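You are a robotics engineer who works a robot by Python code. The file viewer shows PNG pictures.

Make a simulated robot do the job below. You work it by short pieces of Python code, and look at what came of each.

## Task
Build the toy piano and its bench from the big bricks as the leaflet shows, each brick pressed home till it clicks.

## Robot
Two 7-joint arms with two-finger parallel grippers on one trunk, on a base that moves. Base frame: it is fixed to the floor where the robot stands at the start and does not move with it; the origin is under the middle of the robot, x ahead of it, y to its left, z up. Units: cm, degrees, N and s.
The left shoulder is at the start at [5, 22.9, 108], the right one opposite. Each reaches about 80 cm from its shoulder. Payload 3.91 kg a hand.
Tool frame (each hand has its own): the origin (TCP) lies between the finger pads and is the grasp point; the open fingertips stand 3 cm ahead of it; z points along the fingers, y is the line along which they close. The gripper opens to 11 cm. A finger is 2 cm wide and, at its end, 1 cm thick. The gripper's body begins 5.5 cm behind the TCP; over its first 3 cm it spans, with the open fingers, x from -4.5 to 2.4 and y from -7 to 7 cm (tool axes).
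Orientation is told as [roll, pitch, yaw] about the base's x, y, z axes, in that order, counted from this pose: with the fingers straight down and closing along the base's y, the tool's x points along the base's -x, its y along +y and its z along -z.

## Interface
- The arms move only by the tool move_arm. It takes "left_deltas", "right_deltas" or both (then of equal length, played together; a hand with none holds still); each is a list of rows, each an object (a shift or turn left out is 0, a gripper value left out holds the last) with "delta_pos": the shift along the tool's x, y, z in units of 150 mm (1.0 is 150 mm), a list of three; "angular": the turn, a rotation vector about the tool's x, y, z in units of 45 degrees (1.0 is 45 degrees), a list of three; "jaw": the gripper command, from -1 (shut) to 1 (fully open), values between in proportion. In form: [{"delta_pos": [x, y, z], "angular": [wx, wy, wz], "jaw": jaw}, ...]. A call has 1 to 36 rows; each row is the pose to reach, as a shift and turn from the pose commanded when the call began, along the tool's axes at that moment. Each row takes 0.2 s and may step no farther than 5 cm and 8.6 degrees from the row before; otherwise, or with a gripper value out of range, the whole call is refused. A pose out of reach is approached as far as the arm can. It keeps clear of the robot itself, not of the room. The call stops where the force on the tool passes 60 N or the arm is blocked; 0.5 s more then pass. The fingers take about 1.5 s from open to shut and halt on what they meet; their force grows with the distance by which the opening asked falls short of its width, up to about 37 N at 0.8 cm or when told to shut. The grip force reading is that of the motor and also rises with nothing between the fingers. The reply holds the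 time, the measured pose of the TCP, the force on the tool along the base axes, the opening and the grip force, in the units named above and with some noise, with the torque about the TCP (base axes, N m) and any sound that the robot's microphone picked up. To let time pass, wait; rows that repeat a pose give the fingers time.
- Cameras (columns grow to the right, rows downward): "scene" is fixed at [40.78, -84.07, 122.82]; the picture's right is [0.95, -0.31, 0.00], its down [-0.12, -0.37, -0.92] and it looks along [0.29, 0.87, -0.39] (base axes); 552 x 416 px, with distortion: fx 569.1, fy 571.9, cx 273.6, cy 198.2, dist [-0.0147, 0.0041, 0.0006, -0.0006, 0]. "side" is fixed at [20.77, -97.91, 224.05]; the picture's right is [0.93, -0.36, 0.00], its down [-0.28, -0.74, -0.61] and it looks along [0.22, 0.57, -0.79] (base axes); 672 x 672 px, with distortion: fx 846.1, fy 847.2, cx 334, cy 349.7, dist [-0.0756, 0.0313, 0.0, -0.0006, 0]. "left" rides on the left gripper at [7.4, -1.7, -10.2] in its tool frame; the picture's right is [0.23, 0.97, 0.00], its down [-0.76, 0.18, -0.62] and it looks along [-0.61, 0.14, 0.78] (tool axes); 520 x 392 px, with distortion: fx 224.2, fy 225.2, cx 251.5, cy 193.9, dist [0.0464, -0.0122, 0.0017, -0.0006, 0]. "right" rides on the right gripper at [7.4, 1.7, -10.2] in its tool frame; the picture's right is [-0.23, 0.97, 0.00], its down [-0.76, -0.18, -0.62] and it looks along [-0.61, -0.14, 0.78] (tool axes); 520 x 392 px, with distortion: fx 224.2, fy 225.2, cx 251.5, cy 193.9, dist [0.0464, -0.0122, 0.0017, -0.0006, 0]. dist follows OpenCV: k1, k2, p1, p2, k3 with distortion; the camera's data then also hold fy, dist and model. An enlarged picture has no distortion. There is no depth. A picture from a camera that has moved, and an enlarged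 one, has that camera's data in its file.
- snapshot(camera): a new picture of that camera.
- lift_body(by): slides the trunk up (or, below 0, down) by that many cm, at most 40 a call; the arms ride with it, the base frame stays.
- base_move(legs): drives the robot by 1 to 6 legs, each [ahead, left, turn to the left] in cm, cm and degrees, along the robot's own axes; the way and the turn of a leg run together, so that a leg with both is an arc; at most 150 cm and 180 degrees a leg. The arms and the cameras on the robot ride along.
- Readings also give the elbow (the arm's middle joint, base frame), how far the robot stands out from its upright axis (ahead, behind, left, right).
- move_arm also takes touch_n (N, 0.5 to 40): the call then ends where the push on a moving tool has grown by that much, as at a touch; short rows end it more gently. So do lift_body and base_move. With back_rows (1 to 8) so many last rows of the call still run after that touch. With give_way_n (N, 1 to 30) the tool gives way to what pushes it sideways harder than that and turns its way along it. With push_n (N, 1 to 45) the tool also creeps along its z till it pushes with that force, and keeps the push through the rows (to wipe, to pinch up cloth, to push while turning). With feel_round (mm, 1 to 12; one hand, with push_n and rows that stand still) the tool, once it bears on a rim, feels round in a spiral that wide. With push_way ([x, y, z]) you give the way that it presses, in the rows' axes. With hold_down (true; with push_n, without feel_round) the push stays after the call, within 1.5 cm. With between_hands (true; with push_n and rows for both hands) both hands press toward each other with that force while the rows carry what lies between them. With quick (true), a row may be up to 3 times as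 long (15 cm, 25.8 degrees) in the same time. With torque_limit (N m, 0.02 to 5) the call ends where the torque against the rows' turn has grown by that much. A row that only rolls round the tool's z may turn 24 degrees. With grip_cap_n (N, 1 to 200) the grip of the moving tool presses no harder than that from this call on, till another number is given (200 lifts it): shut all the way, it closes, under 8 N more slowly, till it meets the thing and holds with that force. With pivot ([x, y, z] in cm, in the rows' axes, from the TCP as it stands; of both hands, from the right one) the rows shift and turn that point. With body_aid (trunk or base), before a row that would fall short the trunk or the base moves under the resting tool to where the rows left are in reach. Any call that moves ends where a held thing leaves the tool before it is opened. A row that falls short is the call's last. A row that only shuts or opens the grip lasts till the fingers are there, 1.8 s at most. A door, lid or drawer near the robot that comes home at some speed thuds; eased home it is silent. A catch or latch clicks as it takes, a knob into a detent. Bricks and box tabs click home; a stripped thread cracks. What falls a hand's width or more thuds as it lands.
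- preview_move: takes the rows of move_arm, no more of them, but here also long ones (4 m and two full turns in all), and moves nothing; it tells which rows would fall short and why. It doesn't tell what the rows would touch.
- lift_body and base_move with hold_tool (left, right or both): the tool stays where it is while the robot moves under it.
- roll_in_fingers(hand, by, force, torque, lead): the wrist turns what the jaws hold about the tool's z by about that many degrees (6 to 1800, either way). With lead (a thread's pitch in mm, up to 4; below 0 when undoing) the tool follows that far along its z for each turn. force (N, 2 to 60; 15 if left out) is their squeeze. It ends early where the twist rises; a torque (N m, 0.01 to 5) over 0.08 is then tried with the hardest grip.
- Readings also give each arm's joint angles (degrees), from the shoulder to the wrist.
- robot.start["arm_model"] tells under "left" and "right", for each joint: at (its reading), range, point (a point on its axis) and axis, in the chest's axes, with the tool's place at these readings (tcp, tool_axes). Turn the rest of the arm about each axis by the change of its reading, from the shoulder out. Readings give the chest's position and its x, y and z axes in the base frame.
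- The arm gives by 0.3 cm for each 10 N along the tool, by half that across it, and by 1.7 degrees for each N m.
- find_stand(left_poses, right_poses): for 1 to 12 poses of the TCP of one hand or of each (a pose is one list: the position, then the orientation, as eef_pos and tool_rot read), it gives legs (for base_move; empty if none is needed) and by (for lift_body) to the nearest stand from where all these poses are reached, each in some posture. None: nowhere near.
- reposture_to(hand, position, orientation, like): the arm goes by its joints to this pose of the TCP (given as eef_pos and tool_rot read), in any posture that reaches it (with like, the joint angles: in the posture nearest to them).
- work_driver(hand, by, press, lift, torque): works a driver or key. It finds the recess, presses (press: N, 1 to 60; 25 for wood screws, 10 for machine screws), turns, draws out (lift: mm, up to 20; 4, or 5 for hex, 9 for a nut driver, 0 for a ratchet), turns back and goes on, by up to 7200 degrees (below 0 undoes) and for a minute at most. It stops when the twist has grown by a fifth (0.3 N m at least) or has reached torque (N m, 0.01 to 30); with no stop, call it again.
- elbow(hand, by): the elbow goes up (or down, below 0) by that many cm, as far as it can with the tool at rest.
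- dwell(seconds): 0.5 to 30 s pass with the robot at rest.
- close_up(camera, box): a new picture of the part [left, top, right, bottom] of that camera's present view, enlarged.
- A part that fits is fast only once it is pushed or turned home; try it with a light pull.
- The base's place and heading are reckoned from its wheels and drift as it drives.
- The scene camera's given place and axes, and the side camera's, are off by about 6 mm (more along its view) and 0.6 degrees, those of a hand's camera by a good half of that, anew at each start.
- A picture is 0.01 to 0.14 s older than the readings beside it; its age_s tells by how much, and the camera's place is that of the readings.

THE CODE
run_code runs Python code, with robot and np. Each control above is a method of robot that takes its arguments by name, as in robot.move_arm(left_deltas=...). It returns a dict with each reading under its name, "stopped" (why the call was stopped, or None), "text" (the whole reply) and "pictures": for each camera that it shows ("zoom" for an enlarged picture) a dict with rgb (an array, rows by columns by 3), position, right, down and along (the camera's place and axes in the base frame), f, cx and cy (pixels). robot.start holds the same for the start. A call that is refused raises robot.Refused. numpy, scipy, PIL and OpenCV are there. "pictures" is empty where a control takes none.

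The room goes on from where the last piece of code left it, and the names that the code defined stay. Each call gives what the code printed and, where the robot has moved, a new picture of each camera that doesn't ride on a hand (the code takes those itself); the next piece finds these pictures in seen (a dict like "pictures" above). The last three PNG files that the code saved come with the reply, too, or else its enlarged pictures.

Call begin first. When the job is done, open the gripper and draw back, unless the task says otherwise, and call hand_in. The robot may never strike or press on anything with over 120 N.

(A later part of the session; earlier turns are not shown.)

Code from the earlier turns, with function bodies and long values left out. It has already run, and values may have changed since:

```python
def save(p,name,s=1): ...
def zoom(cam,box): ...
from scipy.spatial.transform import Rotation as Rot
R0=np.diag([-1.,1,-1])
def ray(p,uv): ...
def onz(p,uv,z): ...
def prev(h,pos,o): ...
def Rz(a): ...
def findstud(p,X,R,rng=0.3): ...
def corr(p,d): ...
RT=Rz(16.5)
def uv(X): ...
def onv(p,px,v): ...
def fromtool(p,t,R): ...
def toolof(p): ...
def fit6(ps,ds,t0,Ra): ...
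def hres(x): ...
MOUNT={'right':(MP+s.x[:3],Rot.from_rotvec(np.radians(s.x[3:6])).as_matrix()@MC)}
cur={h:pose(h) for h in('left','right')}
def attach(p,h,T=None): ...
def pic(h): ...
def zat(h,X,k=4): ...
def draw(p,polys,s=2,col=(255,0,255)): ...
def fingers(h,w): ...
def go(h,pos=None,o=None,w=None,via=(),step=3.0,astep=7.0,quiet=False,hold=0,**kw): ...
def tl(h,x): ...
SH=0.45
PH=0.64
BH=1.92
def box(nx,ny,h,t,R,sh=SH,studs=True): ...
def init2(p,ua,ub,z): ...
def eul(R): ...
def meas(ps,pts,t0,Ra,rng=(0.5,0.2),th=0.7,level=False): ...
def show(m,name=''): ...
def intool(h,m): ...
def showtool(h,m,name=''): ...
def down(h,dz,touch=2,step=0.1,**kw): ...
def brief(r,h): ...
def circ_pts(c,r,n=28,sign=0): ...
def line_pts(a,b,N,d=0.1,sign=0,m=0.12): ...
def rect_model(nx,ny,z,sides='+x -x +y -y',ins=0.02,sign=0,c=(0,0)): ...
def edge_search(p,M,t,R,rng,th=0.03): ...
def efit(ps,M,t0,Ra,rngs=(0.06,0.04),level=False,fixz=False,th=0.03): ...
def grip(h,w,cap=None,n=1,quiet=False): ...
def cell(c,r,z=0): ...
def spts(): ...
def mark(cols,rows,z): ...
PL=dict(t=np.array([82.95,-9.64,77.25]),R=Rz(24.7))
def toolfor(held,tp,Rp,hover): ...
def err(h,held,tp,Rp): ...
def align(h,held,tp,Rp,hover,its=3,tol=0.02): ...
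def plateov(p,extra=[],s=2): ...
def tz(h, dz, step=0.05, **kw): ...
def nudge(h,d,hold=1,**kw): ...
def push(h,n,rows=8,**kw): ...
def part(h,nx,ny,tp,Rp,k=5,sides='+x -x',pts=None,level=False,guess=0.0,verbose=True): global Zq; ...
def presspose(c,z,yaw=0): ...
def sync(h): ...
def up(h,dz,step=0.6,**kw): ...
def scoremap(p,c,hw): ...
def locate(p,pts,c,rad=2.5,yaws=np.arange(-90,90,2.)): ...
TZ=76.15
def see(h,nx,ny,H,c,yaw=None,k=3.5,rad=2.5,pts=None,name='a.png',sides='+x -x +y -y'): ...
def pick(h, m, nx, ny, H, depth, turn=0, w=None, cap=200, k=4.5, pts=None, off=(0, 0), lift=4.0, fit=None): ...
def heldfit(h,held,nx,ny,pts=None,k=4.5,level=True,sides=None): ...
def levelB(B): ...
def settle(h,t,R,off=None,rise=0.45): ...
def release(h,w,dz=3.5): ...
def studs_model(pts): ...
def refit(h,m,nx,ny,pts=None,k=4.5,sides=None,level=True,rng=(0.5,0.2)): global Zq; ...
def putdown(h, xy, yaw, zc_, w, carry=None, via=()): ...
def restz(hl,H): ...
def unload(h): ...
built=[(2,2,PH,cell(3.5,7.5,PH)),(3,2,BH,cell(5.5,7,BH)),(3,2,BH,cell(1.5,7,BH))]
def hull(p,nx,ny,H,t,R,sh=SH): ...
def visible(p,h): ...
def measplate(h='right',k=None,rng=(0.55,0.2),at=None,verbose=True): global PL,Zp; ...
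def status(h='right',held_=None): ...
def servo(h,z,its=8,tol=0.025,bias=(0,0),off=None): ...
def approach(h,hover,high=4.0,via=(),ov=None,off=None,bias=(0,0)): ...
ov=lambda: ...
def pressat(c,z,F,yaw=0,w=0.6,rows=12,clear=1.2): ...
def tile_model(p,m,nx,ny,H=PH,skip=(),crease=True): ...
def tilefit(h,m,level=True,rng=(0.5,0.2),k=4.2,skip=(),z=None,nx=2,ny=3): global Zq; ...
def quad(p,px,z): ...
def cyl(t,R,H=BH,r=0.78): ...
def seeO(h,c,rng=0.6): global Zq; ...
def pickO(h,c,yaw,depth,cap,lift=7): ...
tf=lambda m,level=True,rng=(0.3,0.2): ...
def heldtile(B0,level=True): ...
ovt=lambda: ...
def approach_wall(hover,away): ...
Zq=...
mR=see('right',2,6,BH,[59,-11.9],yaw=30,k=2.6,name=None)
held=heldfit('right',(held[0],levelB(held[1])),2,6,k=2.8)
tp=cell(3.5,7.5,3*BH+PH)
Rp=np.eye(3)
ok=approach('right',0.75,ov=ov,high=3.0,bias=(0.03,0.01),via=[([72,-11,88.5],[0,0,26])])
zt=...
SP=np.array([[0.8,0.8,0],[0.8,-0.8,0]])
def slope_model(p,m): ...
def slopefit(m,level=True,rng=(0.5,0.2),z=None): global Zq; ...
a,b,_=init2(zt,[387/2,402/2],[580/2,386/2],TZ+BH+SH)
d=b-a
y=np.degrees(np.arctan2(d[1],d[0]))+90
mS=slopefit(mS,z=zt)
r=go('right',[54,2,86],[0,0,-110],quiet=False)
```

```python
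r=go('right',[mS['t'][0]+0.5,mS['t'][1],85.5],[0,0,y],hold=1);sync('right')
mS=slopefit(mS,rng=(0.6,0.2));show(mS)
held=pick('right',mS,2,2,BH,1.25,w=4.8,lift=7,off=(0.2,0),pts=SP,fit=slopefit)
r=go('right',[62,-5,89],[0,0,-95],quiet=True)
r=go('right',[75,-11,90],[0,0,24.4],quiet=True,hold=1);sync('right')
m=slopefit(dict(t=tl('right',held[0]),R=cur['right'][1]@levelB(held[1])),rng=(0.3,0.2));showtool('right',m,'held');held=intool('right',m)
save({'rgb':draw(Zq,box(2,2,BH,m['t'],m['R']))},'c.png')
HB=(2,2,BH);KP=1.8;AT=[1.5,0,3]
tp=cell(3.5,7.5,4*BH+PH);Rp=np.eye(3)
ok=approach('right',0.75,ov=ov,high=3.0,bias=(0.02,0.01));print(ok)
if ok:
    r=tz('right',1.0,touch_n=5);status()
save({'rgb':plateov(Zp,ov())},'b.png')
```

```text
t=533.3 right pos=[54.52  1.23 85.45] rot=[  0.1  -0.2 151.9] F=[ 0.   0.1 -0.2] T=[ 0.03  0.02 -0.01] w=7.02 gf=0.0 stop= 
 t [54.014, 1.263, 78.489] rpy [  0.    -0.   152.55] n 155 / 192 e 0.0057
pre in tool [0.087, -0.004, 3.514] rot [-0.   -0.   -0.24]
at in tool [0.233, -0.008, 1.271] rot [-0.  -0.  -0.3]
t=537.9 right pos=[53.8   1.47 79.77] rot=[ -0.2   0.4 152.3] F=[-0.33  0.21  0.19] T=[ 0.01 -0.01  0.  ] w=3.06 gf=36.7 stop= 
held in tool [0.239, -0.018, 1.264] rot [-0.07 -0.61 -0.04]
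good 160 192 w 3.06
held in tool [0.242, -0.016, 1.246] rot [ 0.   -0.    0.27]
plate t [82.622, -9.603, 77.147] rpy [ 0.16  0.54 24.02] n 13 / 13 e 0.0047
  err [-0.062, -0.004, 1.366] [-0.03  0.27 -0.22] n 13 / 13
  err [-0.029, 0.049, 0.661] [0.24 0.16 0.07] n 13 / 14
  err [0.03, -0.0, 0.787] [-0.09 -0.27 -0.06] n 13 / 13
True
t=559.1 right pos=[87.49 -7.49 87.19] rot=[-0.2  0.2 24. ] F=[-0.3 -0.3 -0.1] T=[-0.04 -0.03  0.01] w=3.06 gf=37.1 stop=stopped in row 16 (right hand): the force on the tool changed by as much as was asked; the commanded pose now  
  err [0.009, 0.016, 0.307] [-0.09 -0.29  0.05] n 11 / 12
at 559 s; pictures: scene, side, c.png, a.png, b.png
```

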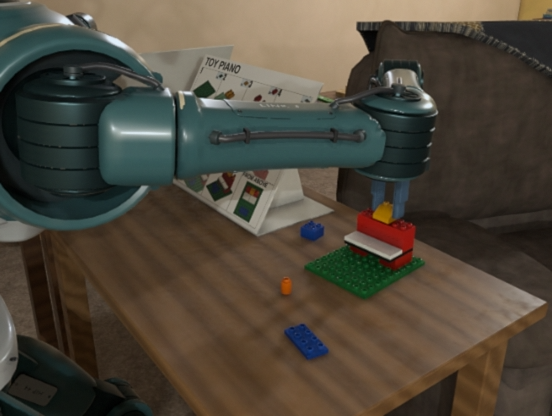

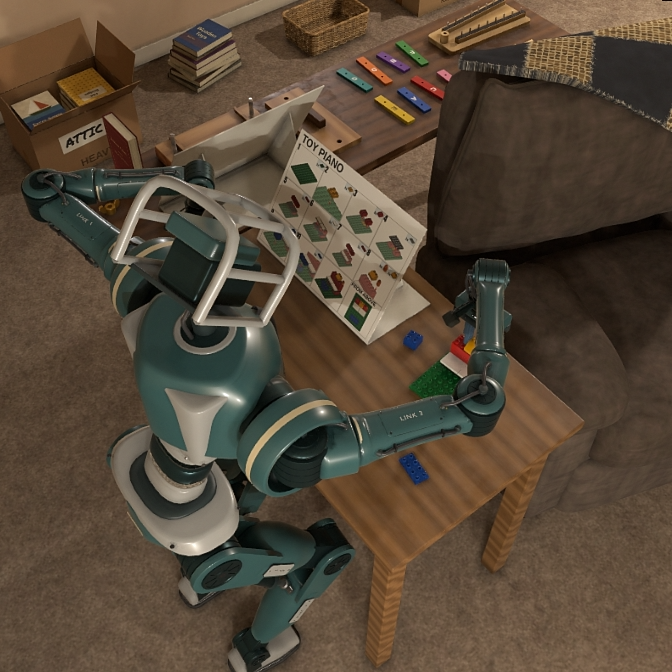

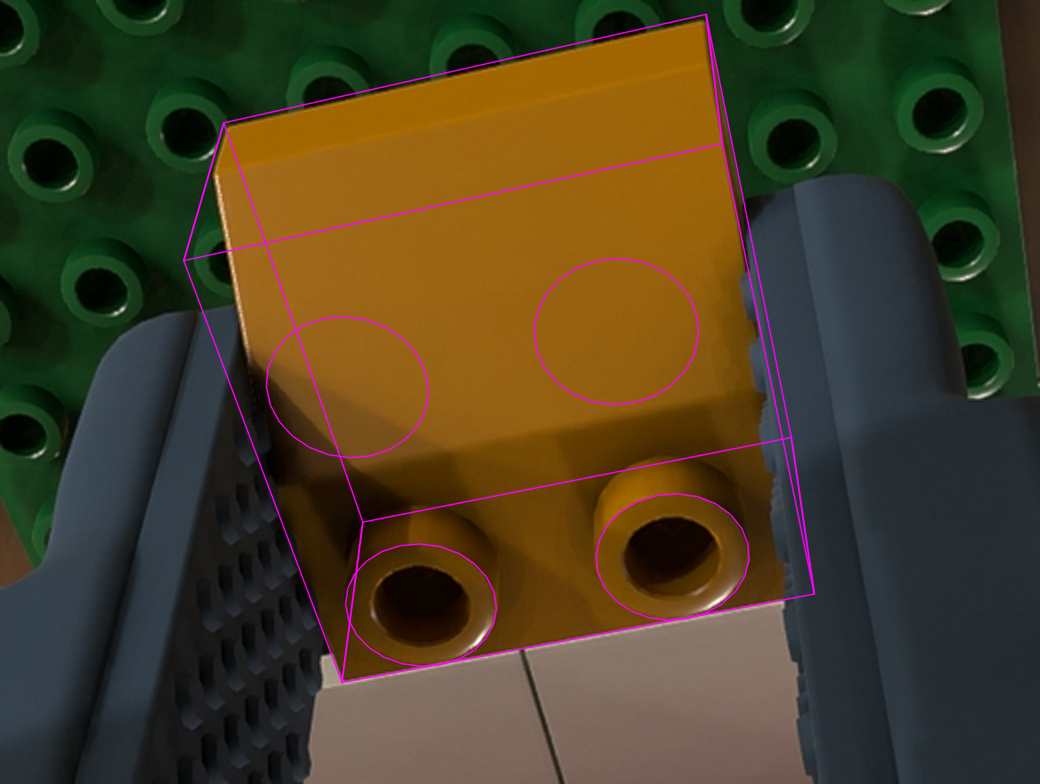

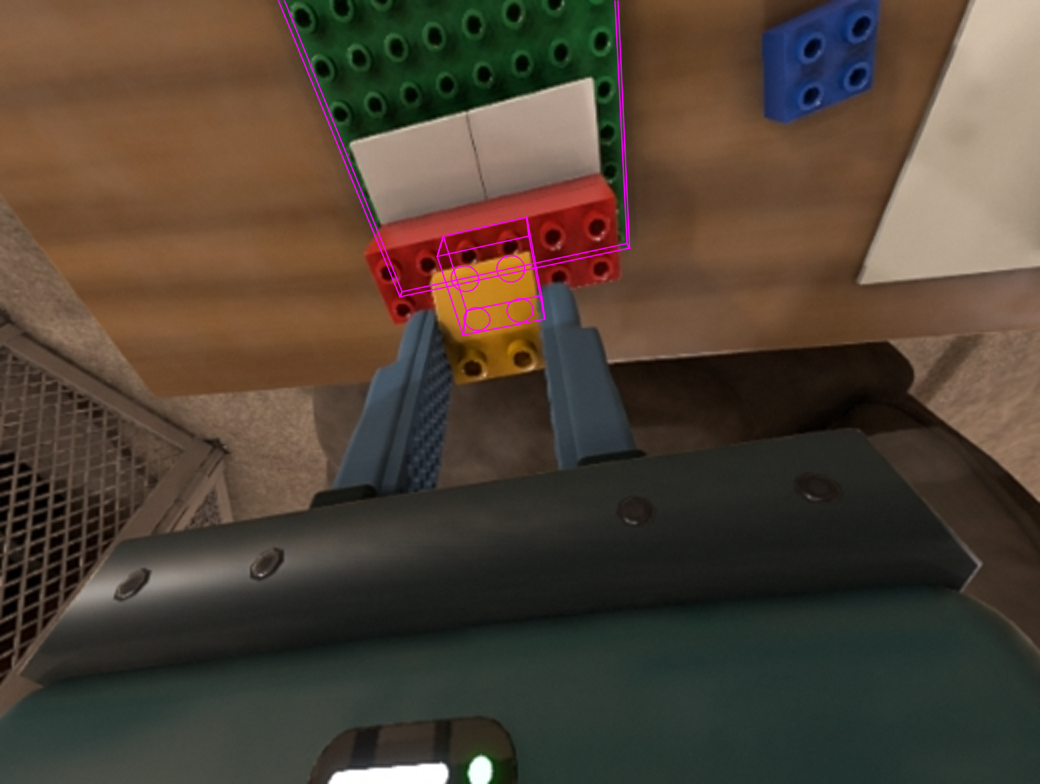

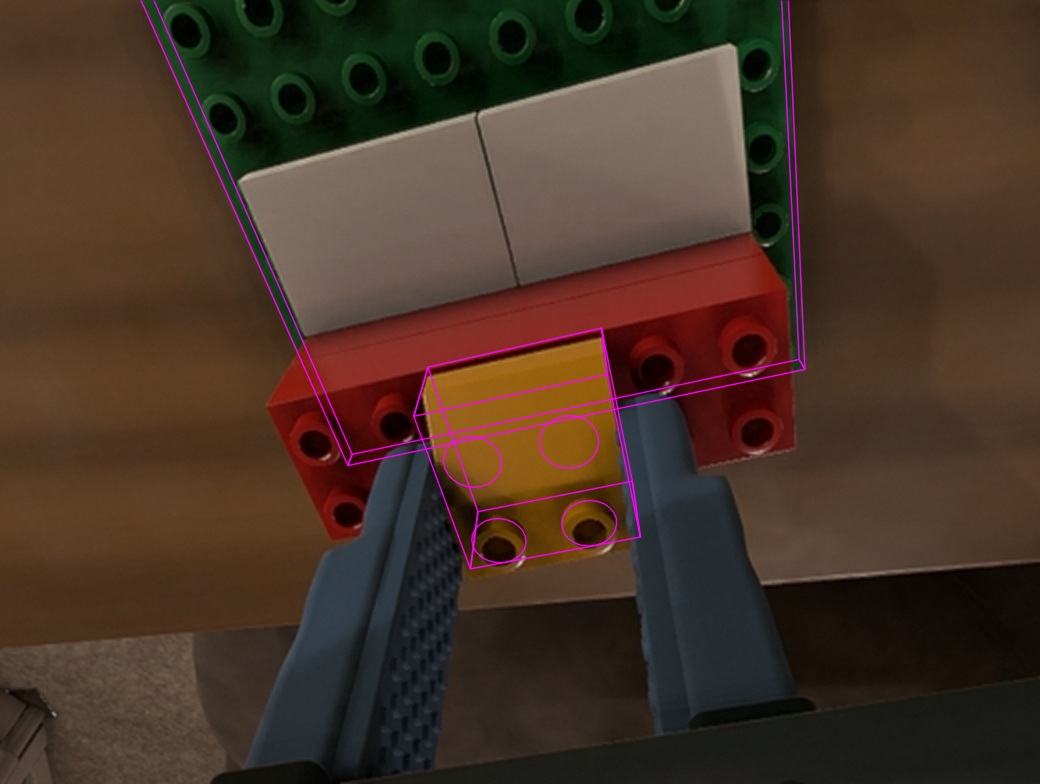

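```python
r=push('right',22,12)
d,e=status()
assert r.get('heard')=='click'
release('right',4.4,dz=3.5);HB=None
built.append((2,2,BH,tp));mark([3,4],[7],None);mark([3,4],[8],4*BH+PH)
measplate()
m=slopefit(dict(t=PL['t']+PL['R']@tp,R=PL['R']),rng=(0.3,0.2));print(PL['R'].T@(m['t']-PL['t'])-tp)
save({'rgb':draw(Zq,box(2,2,BH,PL['t']+PL['R']@tp,PL['R']))},'b.png')
r=go('right',[66.3,-13.4,86],[0,0,24.4],w=5,via=[([76,-12,91],[0,0,24.4])],hold=1);sync('right')
def seeO(h,c,rng=0.6):
    global Zq
    Zq=zat(h,c-[0,0,0.6],6);o=findstud(Zq,c,np.eye(3),rng=rng);assert o[1]>0.3,o
    return c+[o[2][0],o[2][1],0]
cO=seeO('right',np.array([67.5,-13,78.52]),1.2);print(cO)
save({'rgb':draw(Zq,cyl(cO,np.eye(3),r=0.765))},'a.png')
```

```text
t=561.8 right pos=[87.44 -7.4  86.81] rot=[-0.1 -0.1 24.1] F=[ 0.2  -0.93 18.48] T=[-0.23  0.16  0.04] w=3.06 gf=36.7 stop= {'heard': 'click'}
  err [0.013, 0.016, -0.011] [-0.04 -0.51  0.07] n 12 / 13
  unload [22.25, 8.41, 3.29, 2.04, -0.19]
plate t [82.718, -9.774, 77.257] rpy [ 0.09  0.44 24.2 ] n 17 / 17 e 0.0058
[ 0.05  0.   -0.07]
t=571.8 right pos=[ 66.37 -13.44  85.93] rot=[-0.2 -0.2 24.4] F=[0.  0.7 0.1] T=[0.01 0.06 0.01] w=5.06 gf=0.0 stop= 
[ 67.65 -13.01  78.52]
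at 572 s; pictures: scene, side, b.png, a.png
```

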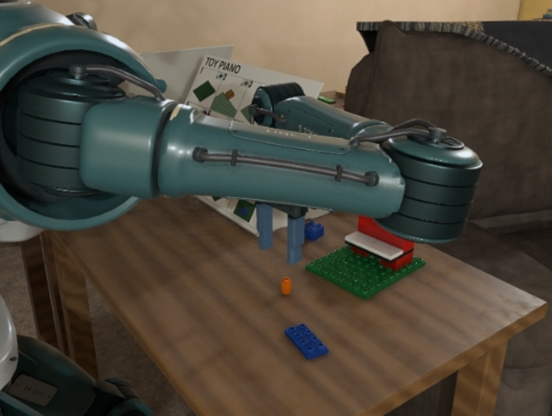

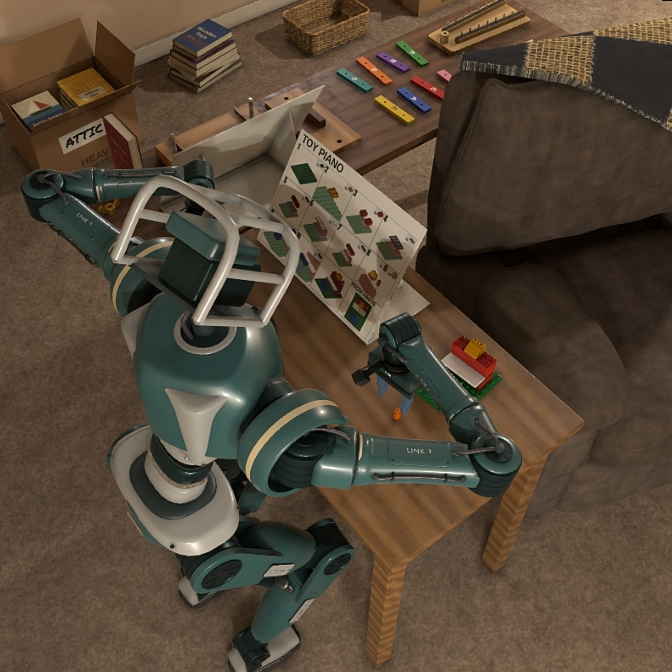

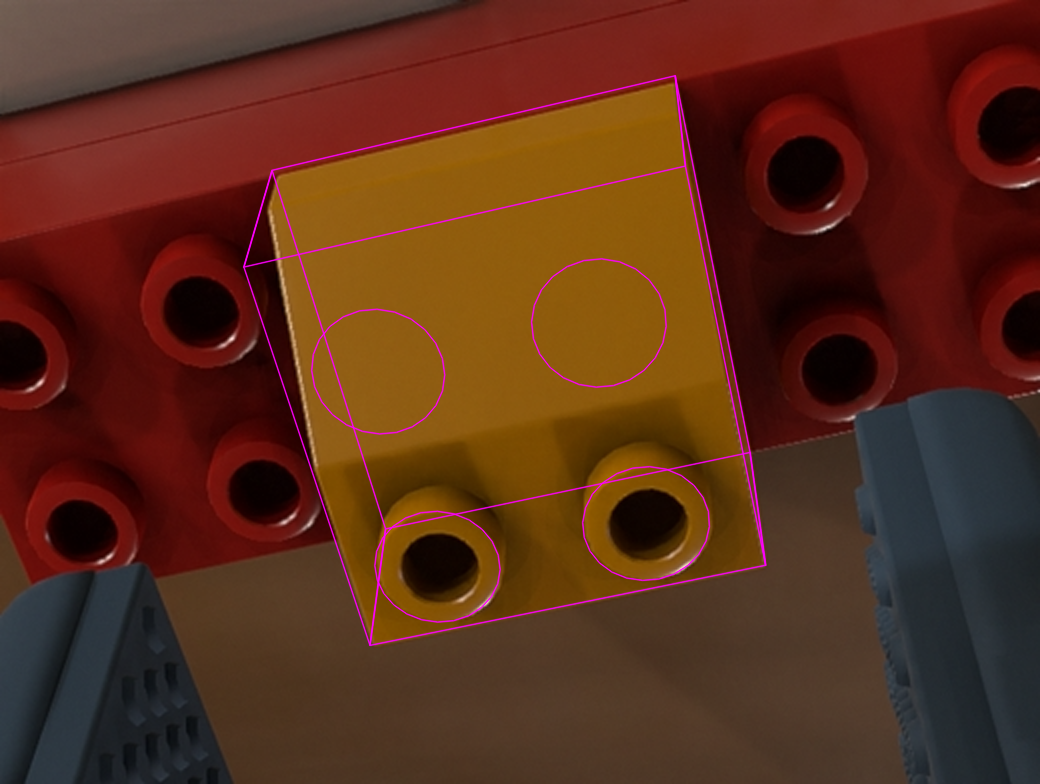

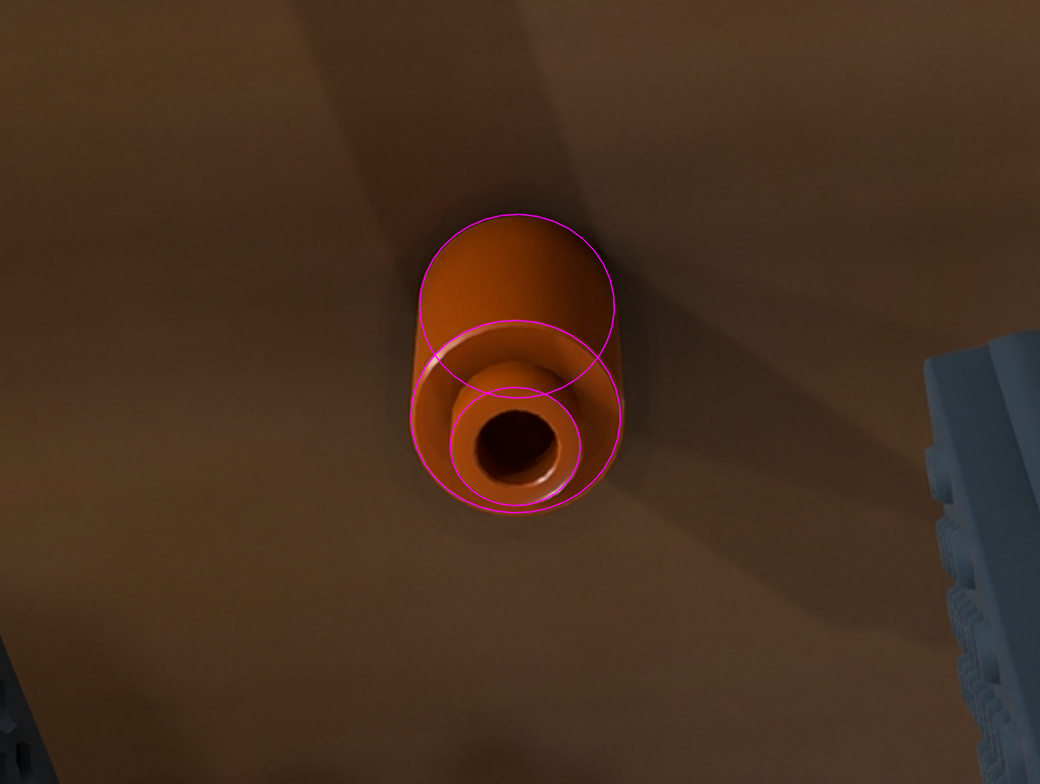

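```python
measplate(k=2.5,at=PL['t']+PL['R']@[-5,0,0])
cO[2]=(PL['t']+PL['R']@[-8,0,0])[2]-PH+BH;cO=seeO('right',cO,0.6);print(cO)
RO=0.77
def o_model(p,m):
    c=m['R'].T@(p['position']-m['t']);v=c[:2]/np.linalg.norm(c[:2])
    B=circ_pts([0,0,-SH-BH+0.03],RO,48,sign=-1);B=B[B[:,6:8]@v>0.35]
    T=circ_pts([0,0,-SH],RO,48,sign=0);T=T[T[:,6:8]@v<-0.3]
    return np.r_[studs_model(np.zeros((1,3))),B,T]
def ofit(m,level=True,rng=(0.4,),fixz=False):
    c=seeO('right',m['t'],rng[0]);m=dict(t=c,R=m['R'])
    m2=efit([Zq],o_model(Zq,m),m['t'],m['R'],rngs=(0.08,0.05,0.04),level=True,fixz=fixz);m2['R']=m['R'];return m2
mO=ofit(dict(t=cO,R=Rz(24.4)));show(mO);print('dz',mO['t'][2]-cO[2])
dzO=mO['t'][2]-cO[2]
held=pick('right',dict(t=cO,R=Rz(24.4)),1,1,BH,1.25,w=3.2,cap=25,lift=5,fit=ofit,pts=SP)
save({'rgb':draw(Zq,cyl(tl('right',held[0]),np.eye(3),r=RO))},'a.png')
```

```text
plate t [82.812, -9.831, 77.209] rpy [-0.03  0.34 24.17] n 27 / 27 e 0.0044
[ 67.64 -13.01  78.54]
 t [67.654, -13.005, 78.526] rpy [ 0.   0.  24.4] n 84 / 91 e 0.0041
dz -0.010571998496970991
pre in tool [-0.081, -0.042, 3.779] rot [0. 0. 0.]
at in tool [-0.026, -0.116, 1.154] rot [0. 0. 0.]
t=577.0 right pos=[ 67.61 -12.85  79.53] rot=[ 0.1  0.4 24.5] F=[-0.11 -0.02  0.  ] T=[0.01 0.   0.02] w=1.48 gf=19.4 stop= 
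held in tool [-0.002, -0.021, 1.125] rot [ 0.  0. -0.]
good 63 82 w 1.48
at 578 s; pictures: scene, side, a.png
```

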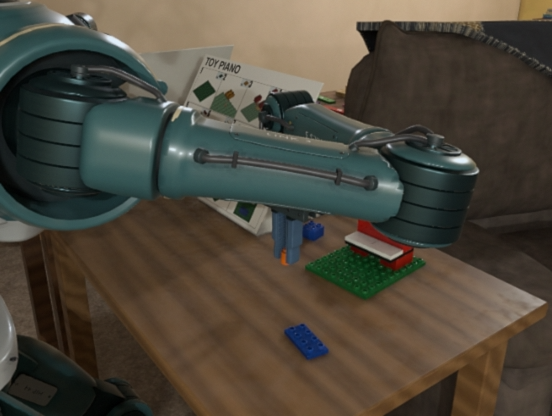

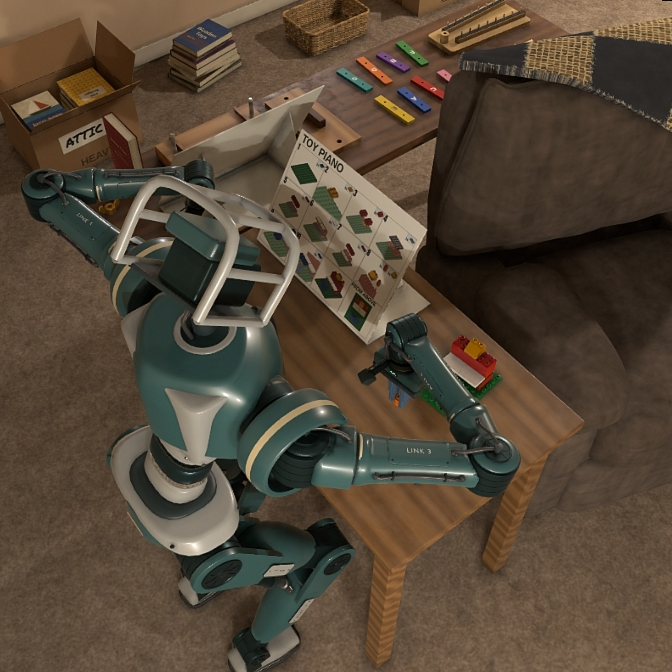

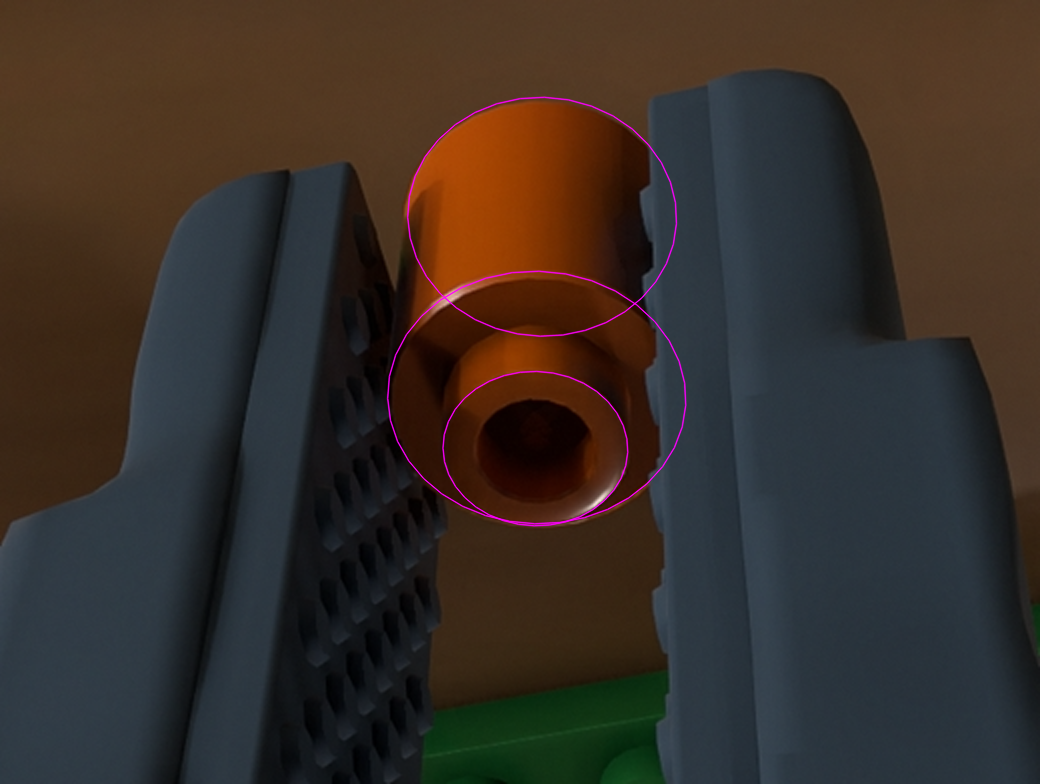

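```python
held=(np.array([-0.015,-0.02,1.14]),R0@Rot.from_euler('xyz',[0,-0.2,0],degrees=True).as_matrix())
HB=(1,1,BH);KP=1.7;AT=[1.8,2.5,3]
tp=cell(6,8,4*BH+PH);Rp=np.eye(3)
ovo=lambda:cyl(PL['t']+PL['R']@tp,PL['R'],r=RO)
ok=approach('right',0.75,ov=ovo,high=3.0,bias=(0.015,0.005),off=[-0.25,-0.15,0.7],via=[([70,-13,90],[0,0,24.4])]);print(ok)
if ok:
    r=tz('right',0.9,touch_n=3);brief(r,'right');status()
save({'rgb':plateov(Zp,ovo())},'b.png')
```

```text
plate t [82.982, -9.949, 77.37] rpy [ 0.08 -0.01 24.33] n 16 / 16 e 0.0058
  err [0.082, -0.062, 1.358] [ 0.34 -0.08 -0.02] n 14 / 14
  err [-0.035, -0.081, 0.746] [-0.27  0.17  0.21] n 13 / 14
  err [0.126, 0.024, 0.812] [ 0.08 -0.18 -0.03] n 13 / 13
  err [-0.028, -0.022, 0.732] [ 0.04 -0.32 -0.1 ] n 13 / 14
  err [-0.038, -0.025, 0.733] [ 0.06 -0.36 -0.07] n 13 / 14
  err [0.067, 0.082, 0.736] [-0.08 -0.23 -0.05] n 13 / 14
  err [-0.013, 0.03, 0.736] [-0.06 -0.26 -0.12] n 13 / 14
True
t=599.9 right pos=[ 89.64 -11.07  86.98] rot=[ 0.1  0.3 24.3] F=[ 0.1  0.1 -0.9] T=[ 0.02 -0.01  0.03] w=1.48 gf=19.6 stop=stopped in row 14 (right hand): the force on the tool changed by as much as was asked; the commanded pose now  
t=599.9 right pos=[ 89.64 -11.07  86.98] rot=[ 0.1  0.3 24.3] F=[ 0.1  0.1 -0.9] T=[ 0.02 -0.01  0.03] w=1.48 gf=19.6 stop=stopped in row 14 (right hand): the force on the tool changed by as much as was asked; the commanded pose now  
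  err [0.081, 0.005, 0.195] [ 0.28 -0.2   0.22] n 13 / 14
at 600 s; pictures: scene, side, a.png, b.png
```

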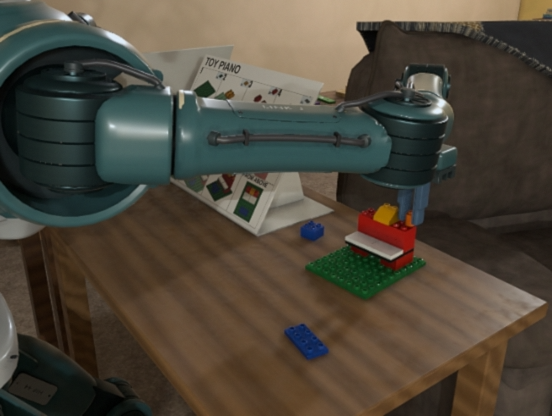

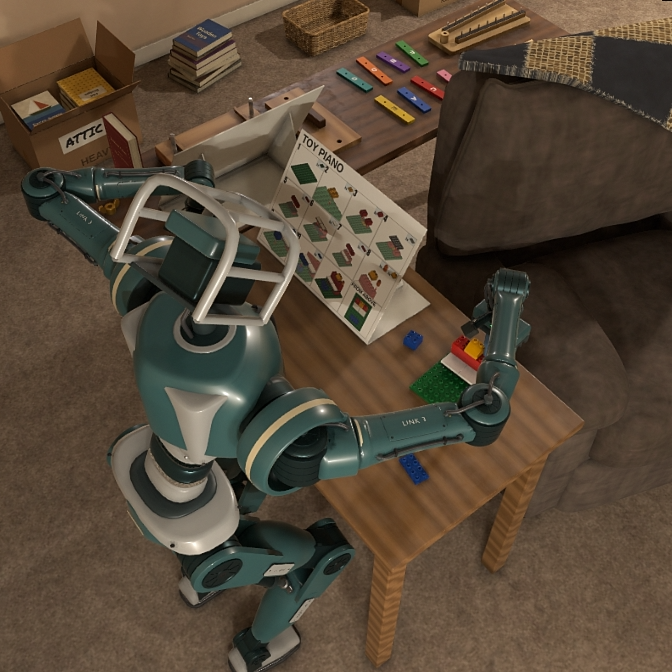

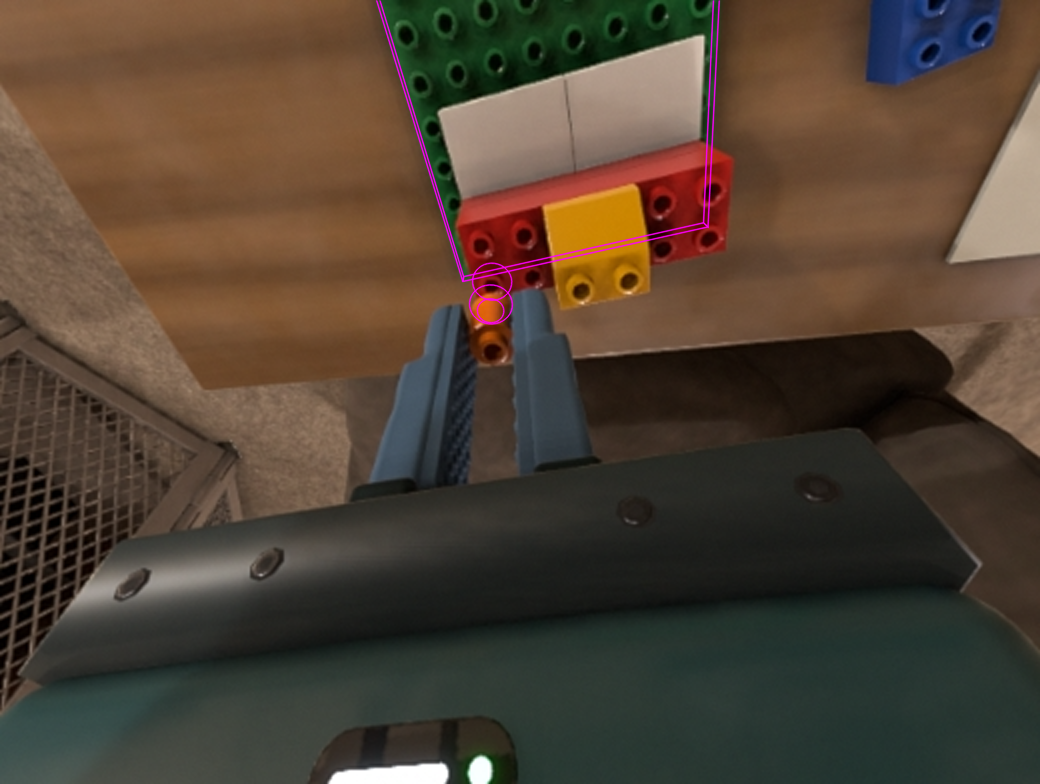

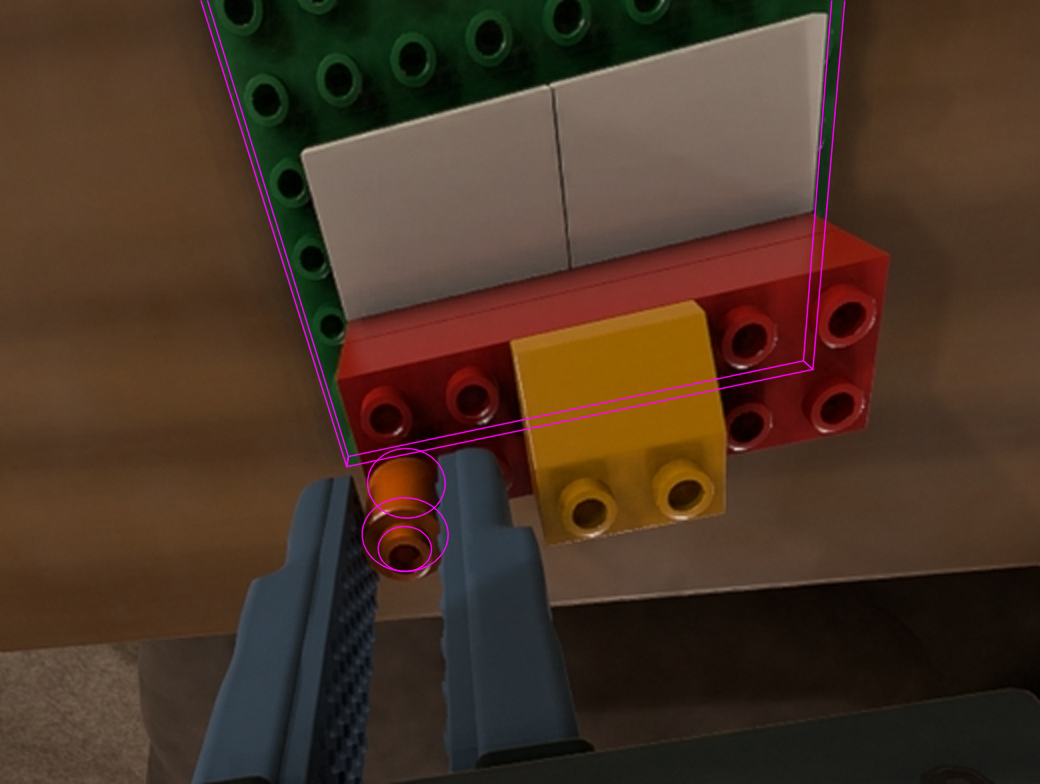

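```python
r=push('right',12,10)
d,e=status()
assert r.get('heard')=='click'
release('right',2.1,dz=3.5);HB=None
built.append((1,1,BH,tp));mark([6],[8],4*BH+PH)
grip('right',6,quiet=True)
measplate()
m=ofit(dict(t=PL['t']+PL['R']@tp,R=PL['R']));print(PL['R'].T@(m['t']-PL['t'])-tp)
save({'rgb':draw(Zq,ovo())},'b.png')
r=go('right',[78,2.5,91],[0,0,10],hold=1);sync('right')
save(pic('right'),'c.png',2)
mB=see('right',2,2,BH,[78.8,4],k=5)
```

```text
t=602.0 right pos=[ 89.7  -11.06  86.55] rot=[-0.1  0.1 24.2] F=[ 0.   -2.25  9.6 ] T=[-0.08  0.11 -0.01] w=1.48 gf=19.7 stop= {'heard': 'click'}
  err [0.092, 0.021, -0.125] [-0.08 -0.51  0.04] n 13 / 13
  unload [13.13, 5.87, 1.99]
plate t [82.855, -9.731, 77.42] rpy [-0.03  0.35 24.15] n 15 / 15 e 0.0080
[ 0.03  0.02 -0.02]
t=609.9 right pos=[77.78  2.4  91.12] rot=[-0.1  0.2 10.1] F=[-0.3  0.  -0.1] T=[ 0.03  0.   -0.01] w=5.94 gf=0.0 stop= 
score 1.16 seen t [78.597, 3.822, 78.539] rpy [  0.     0.   -56.58] n 264 / 342 e 0.0063
at 610 s; pictures: scene, side, b.png, c.png, a.png
```

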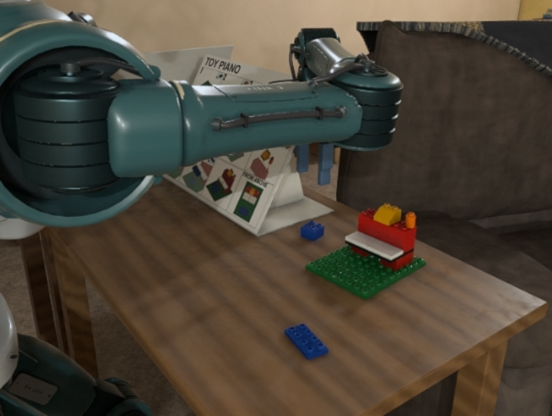

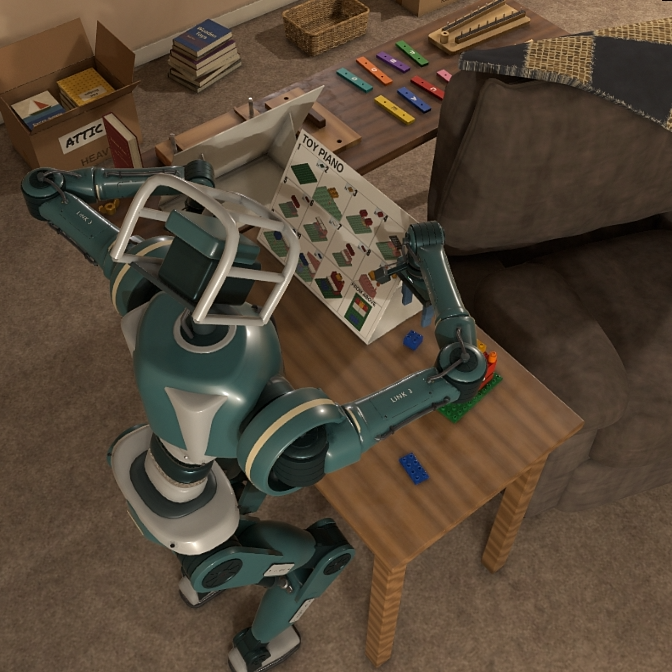

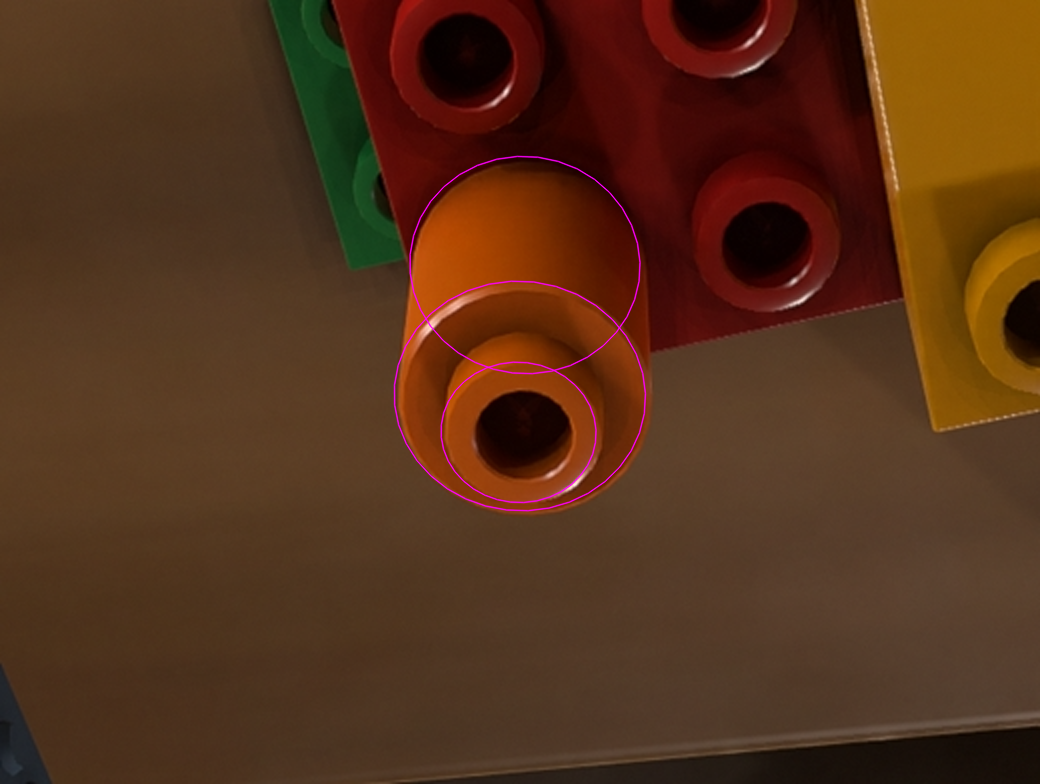

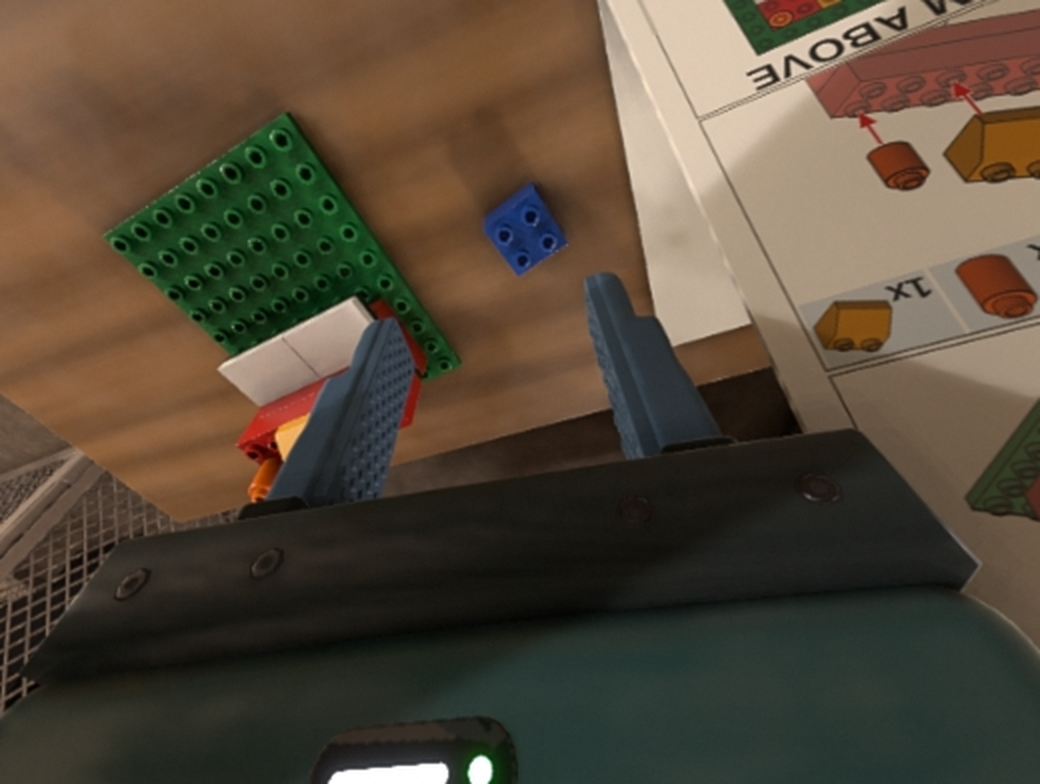

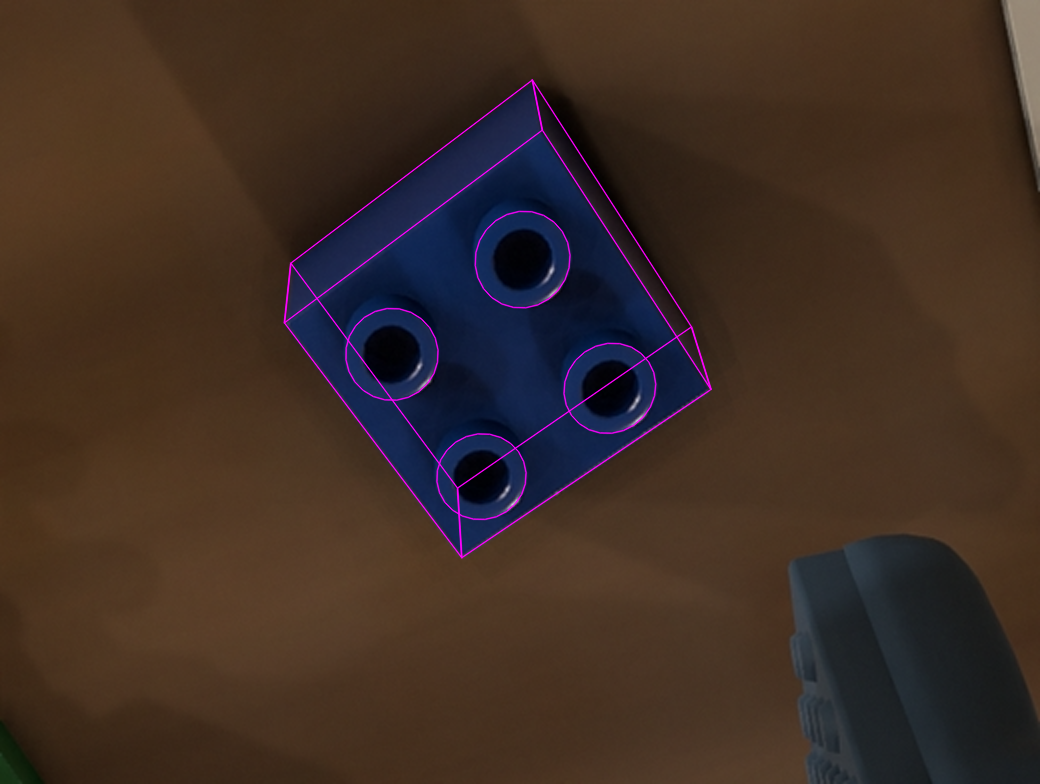

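```python
p1=pic('right')
print('base edge',[uv(onz(p1,np.array(a)/2,76.4)) for a in[(601,5),(655,346)]])
print('brick',uv(mB['t']))
for nm,c in [('plate FL',[-8,6.4,0]),('plate BL',[8,6.4,0]),('keys FL',[0,4.8,2.7]),('wall FL',[3.2,4.8,6]),('slope',[4.8,1.6,8])]: print(nm,uv(PL['t']+PL['R']@c))
m_,C_=MOUNT['right'];pt=dict(p1);pt['position']=m_;pt['right'],pt['down'],pt['along']=C_
for a in [(862,430),(120,542),(980,570),(20,680)]:
    v=ray(pt,np.array(a)/2);print(a,m_+v*(2.4-m_[0])/v[0])
r=go('right',cur['right'][0]+RT@[-3,-4,0],[0,0,16.5],hold=1);sync('right')
p2=pic('right');save(p1,'a.png',2);save(p2,'b.png',2)
save(zoom('scene',[260,110,400,250]),'c.png',2)
```

```text
base edge [array([ 68.96, -12.97,  76.4 ]), array([ 86.68, -12.95,  76.4 ])]
brick [ 76.45 -18.66  78.54]
plate FL [ 67.9  -27.58  77.46]
plate BL [ 83.76 -25.45  77.37]
keys FL [ 76.06 -28.1   80.12]
wall FL [ 79.25 -27.67  83.4 ]
slope [ 81.27 -30.63  85.39]
(862, 430) [ 2.4   5.42 -5.97]
(120, 542) [ 2.4  -5.27 -5.95]
(980, 570) [ 2.4   5.34 -7.8 ]
(20, 680) [ 2.4  -5.19 -7.83]
t=611.0 right pos=[76.17 -2.37 90.97] rot=[ 0.   0.1 16.3] F=[ 1.  -0.1  0.3] T=[ 0.03 -0.01  0.  ] w=5.94 gf=0.0 stop=
at 611 s; pictures: scene, side, a.png, b.png, c.png
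```

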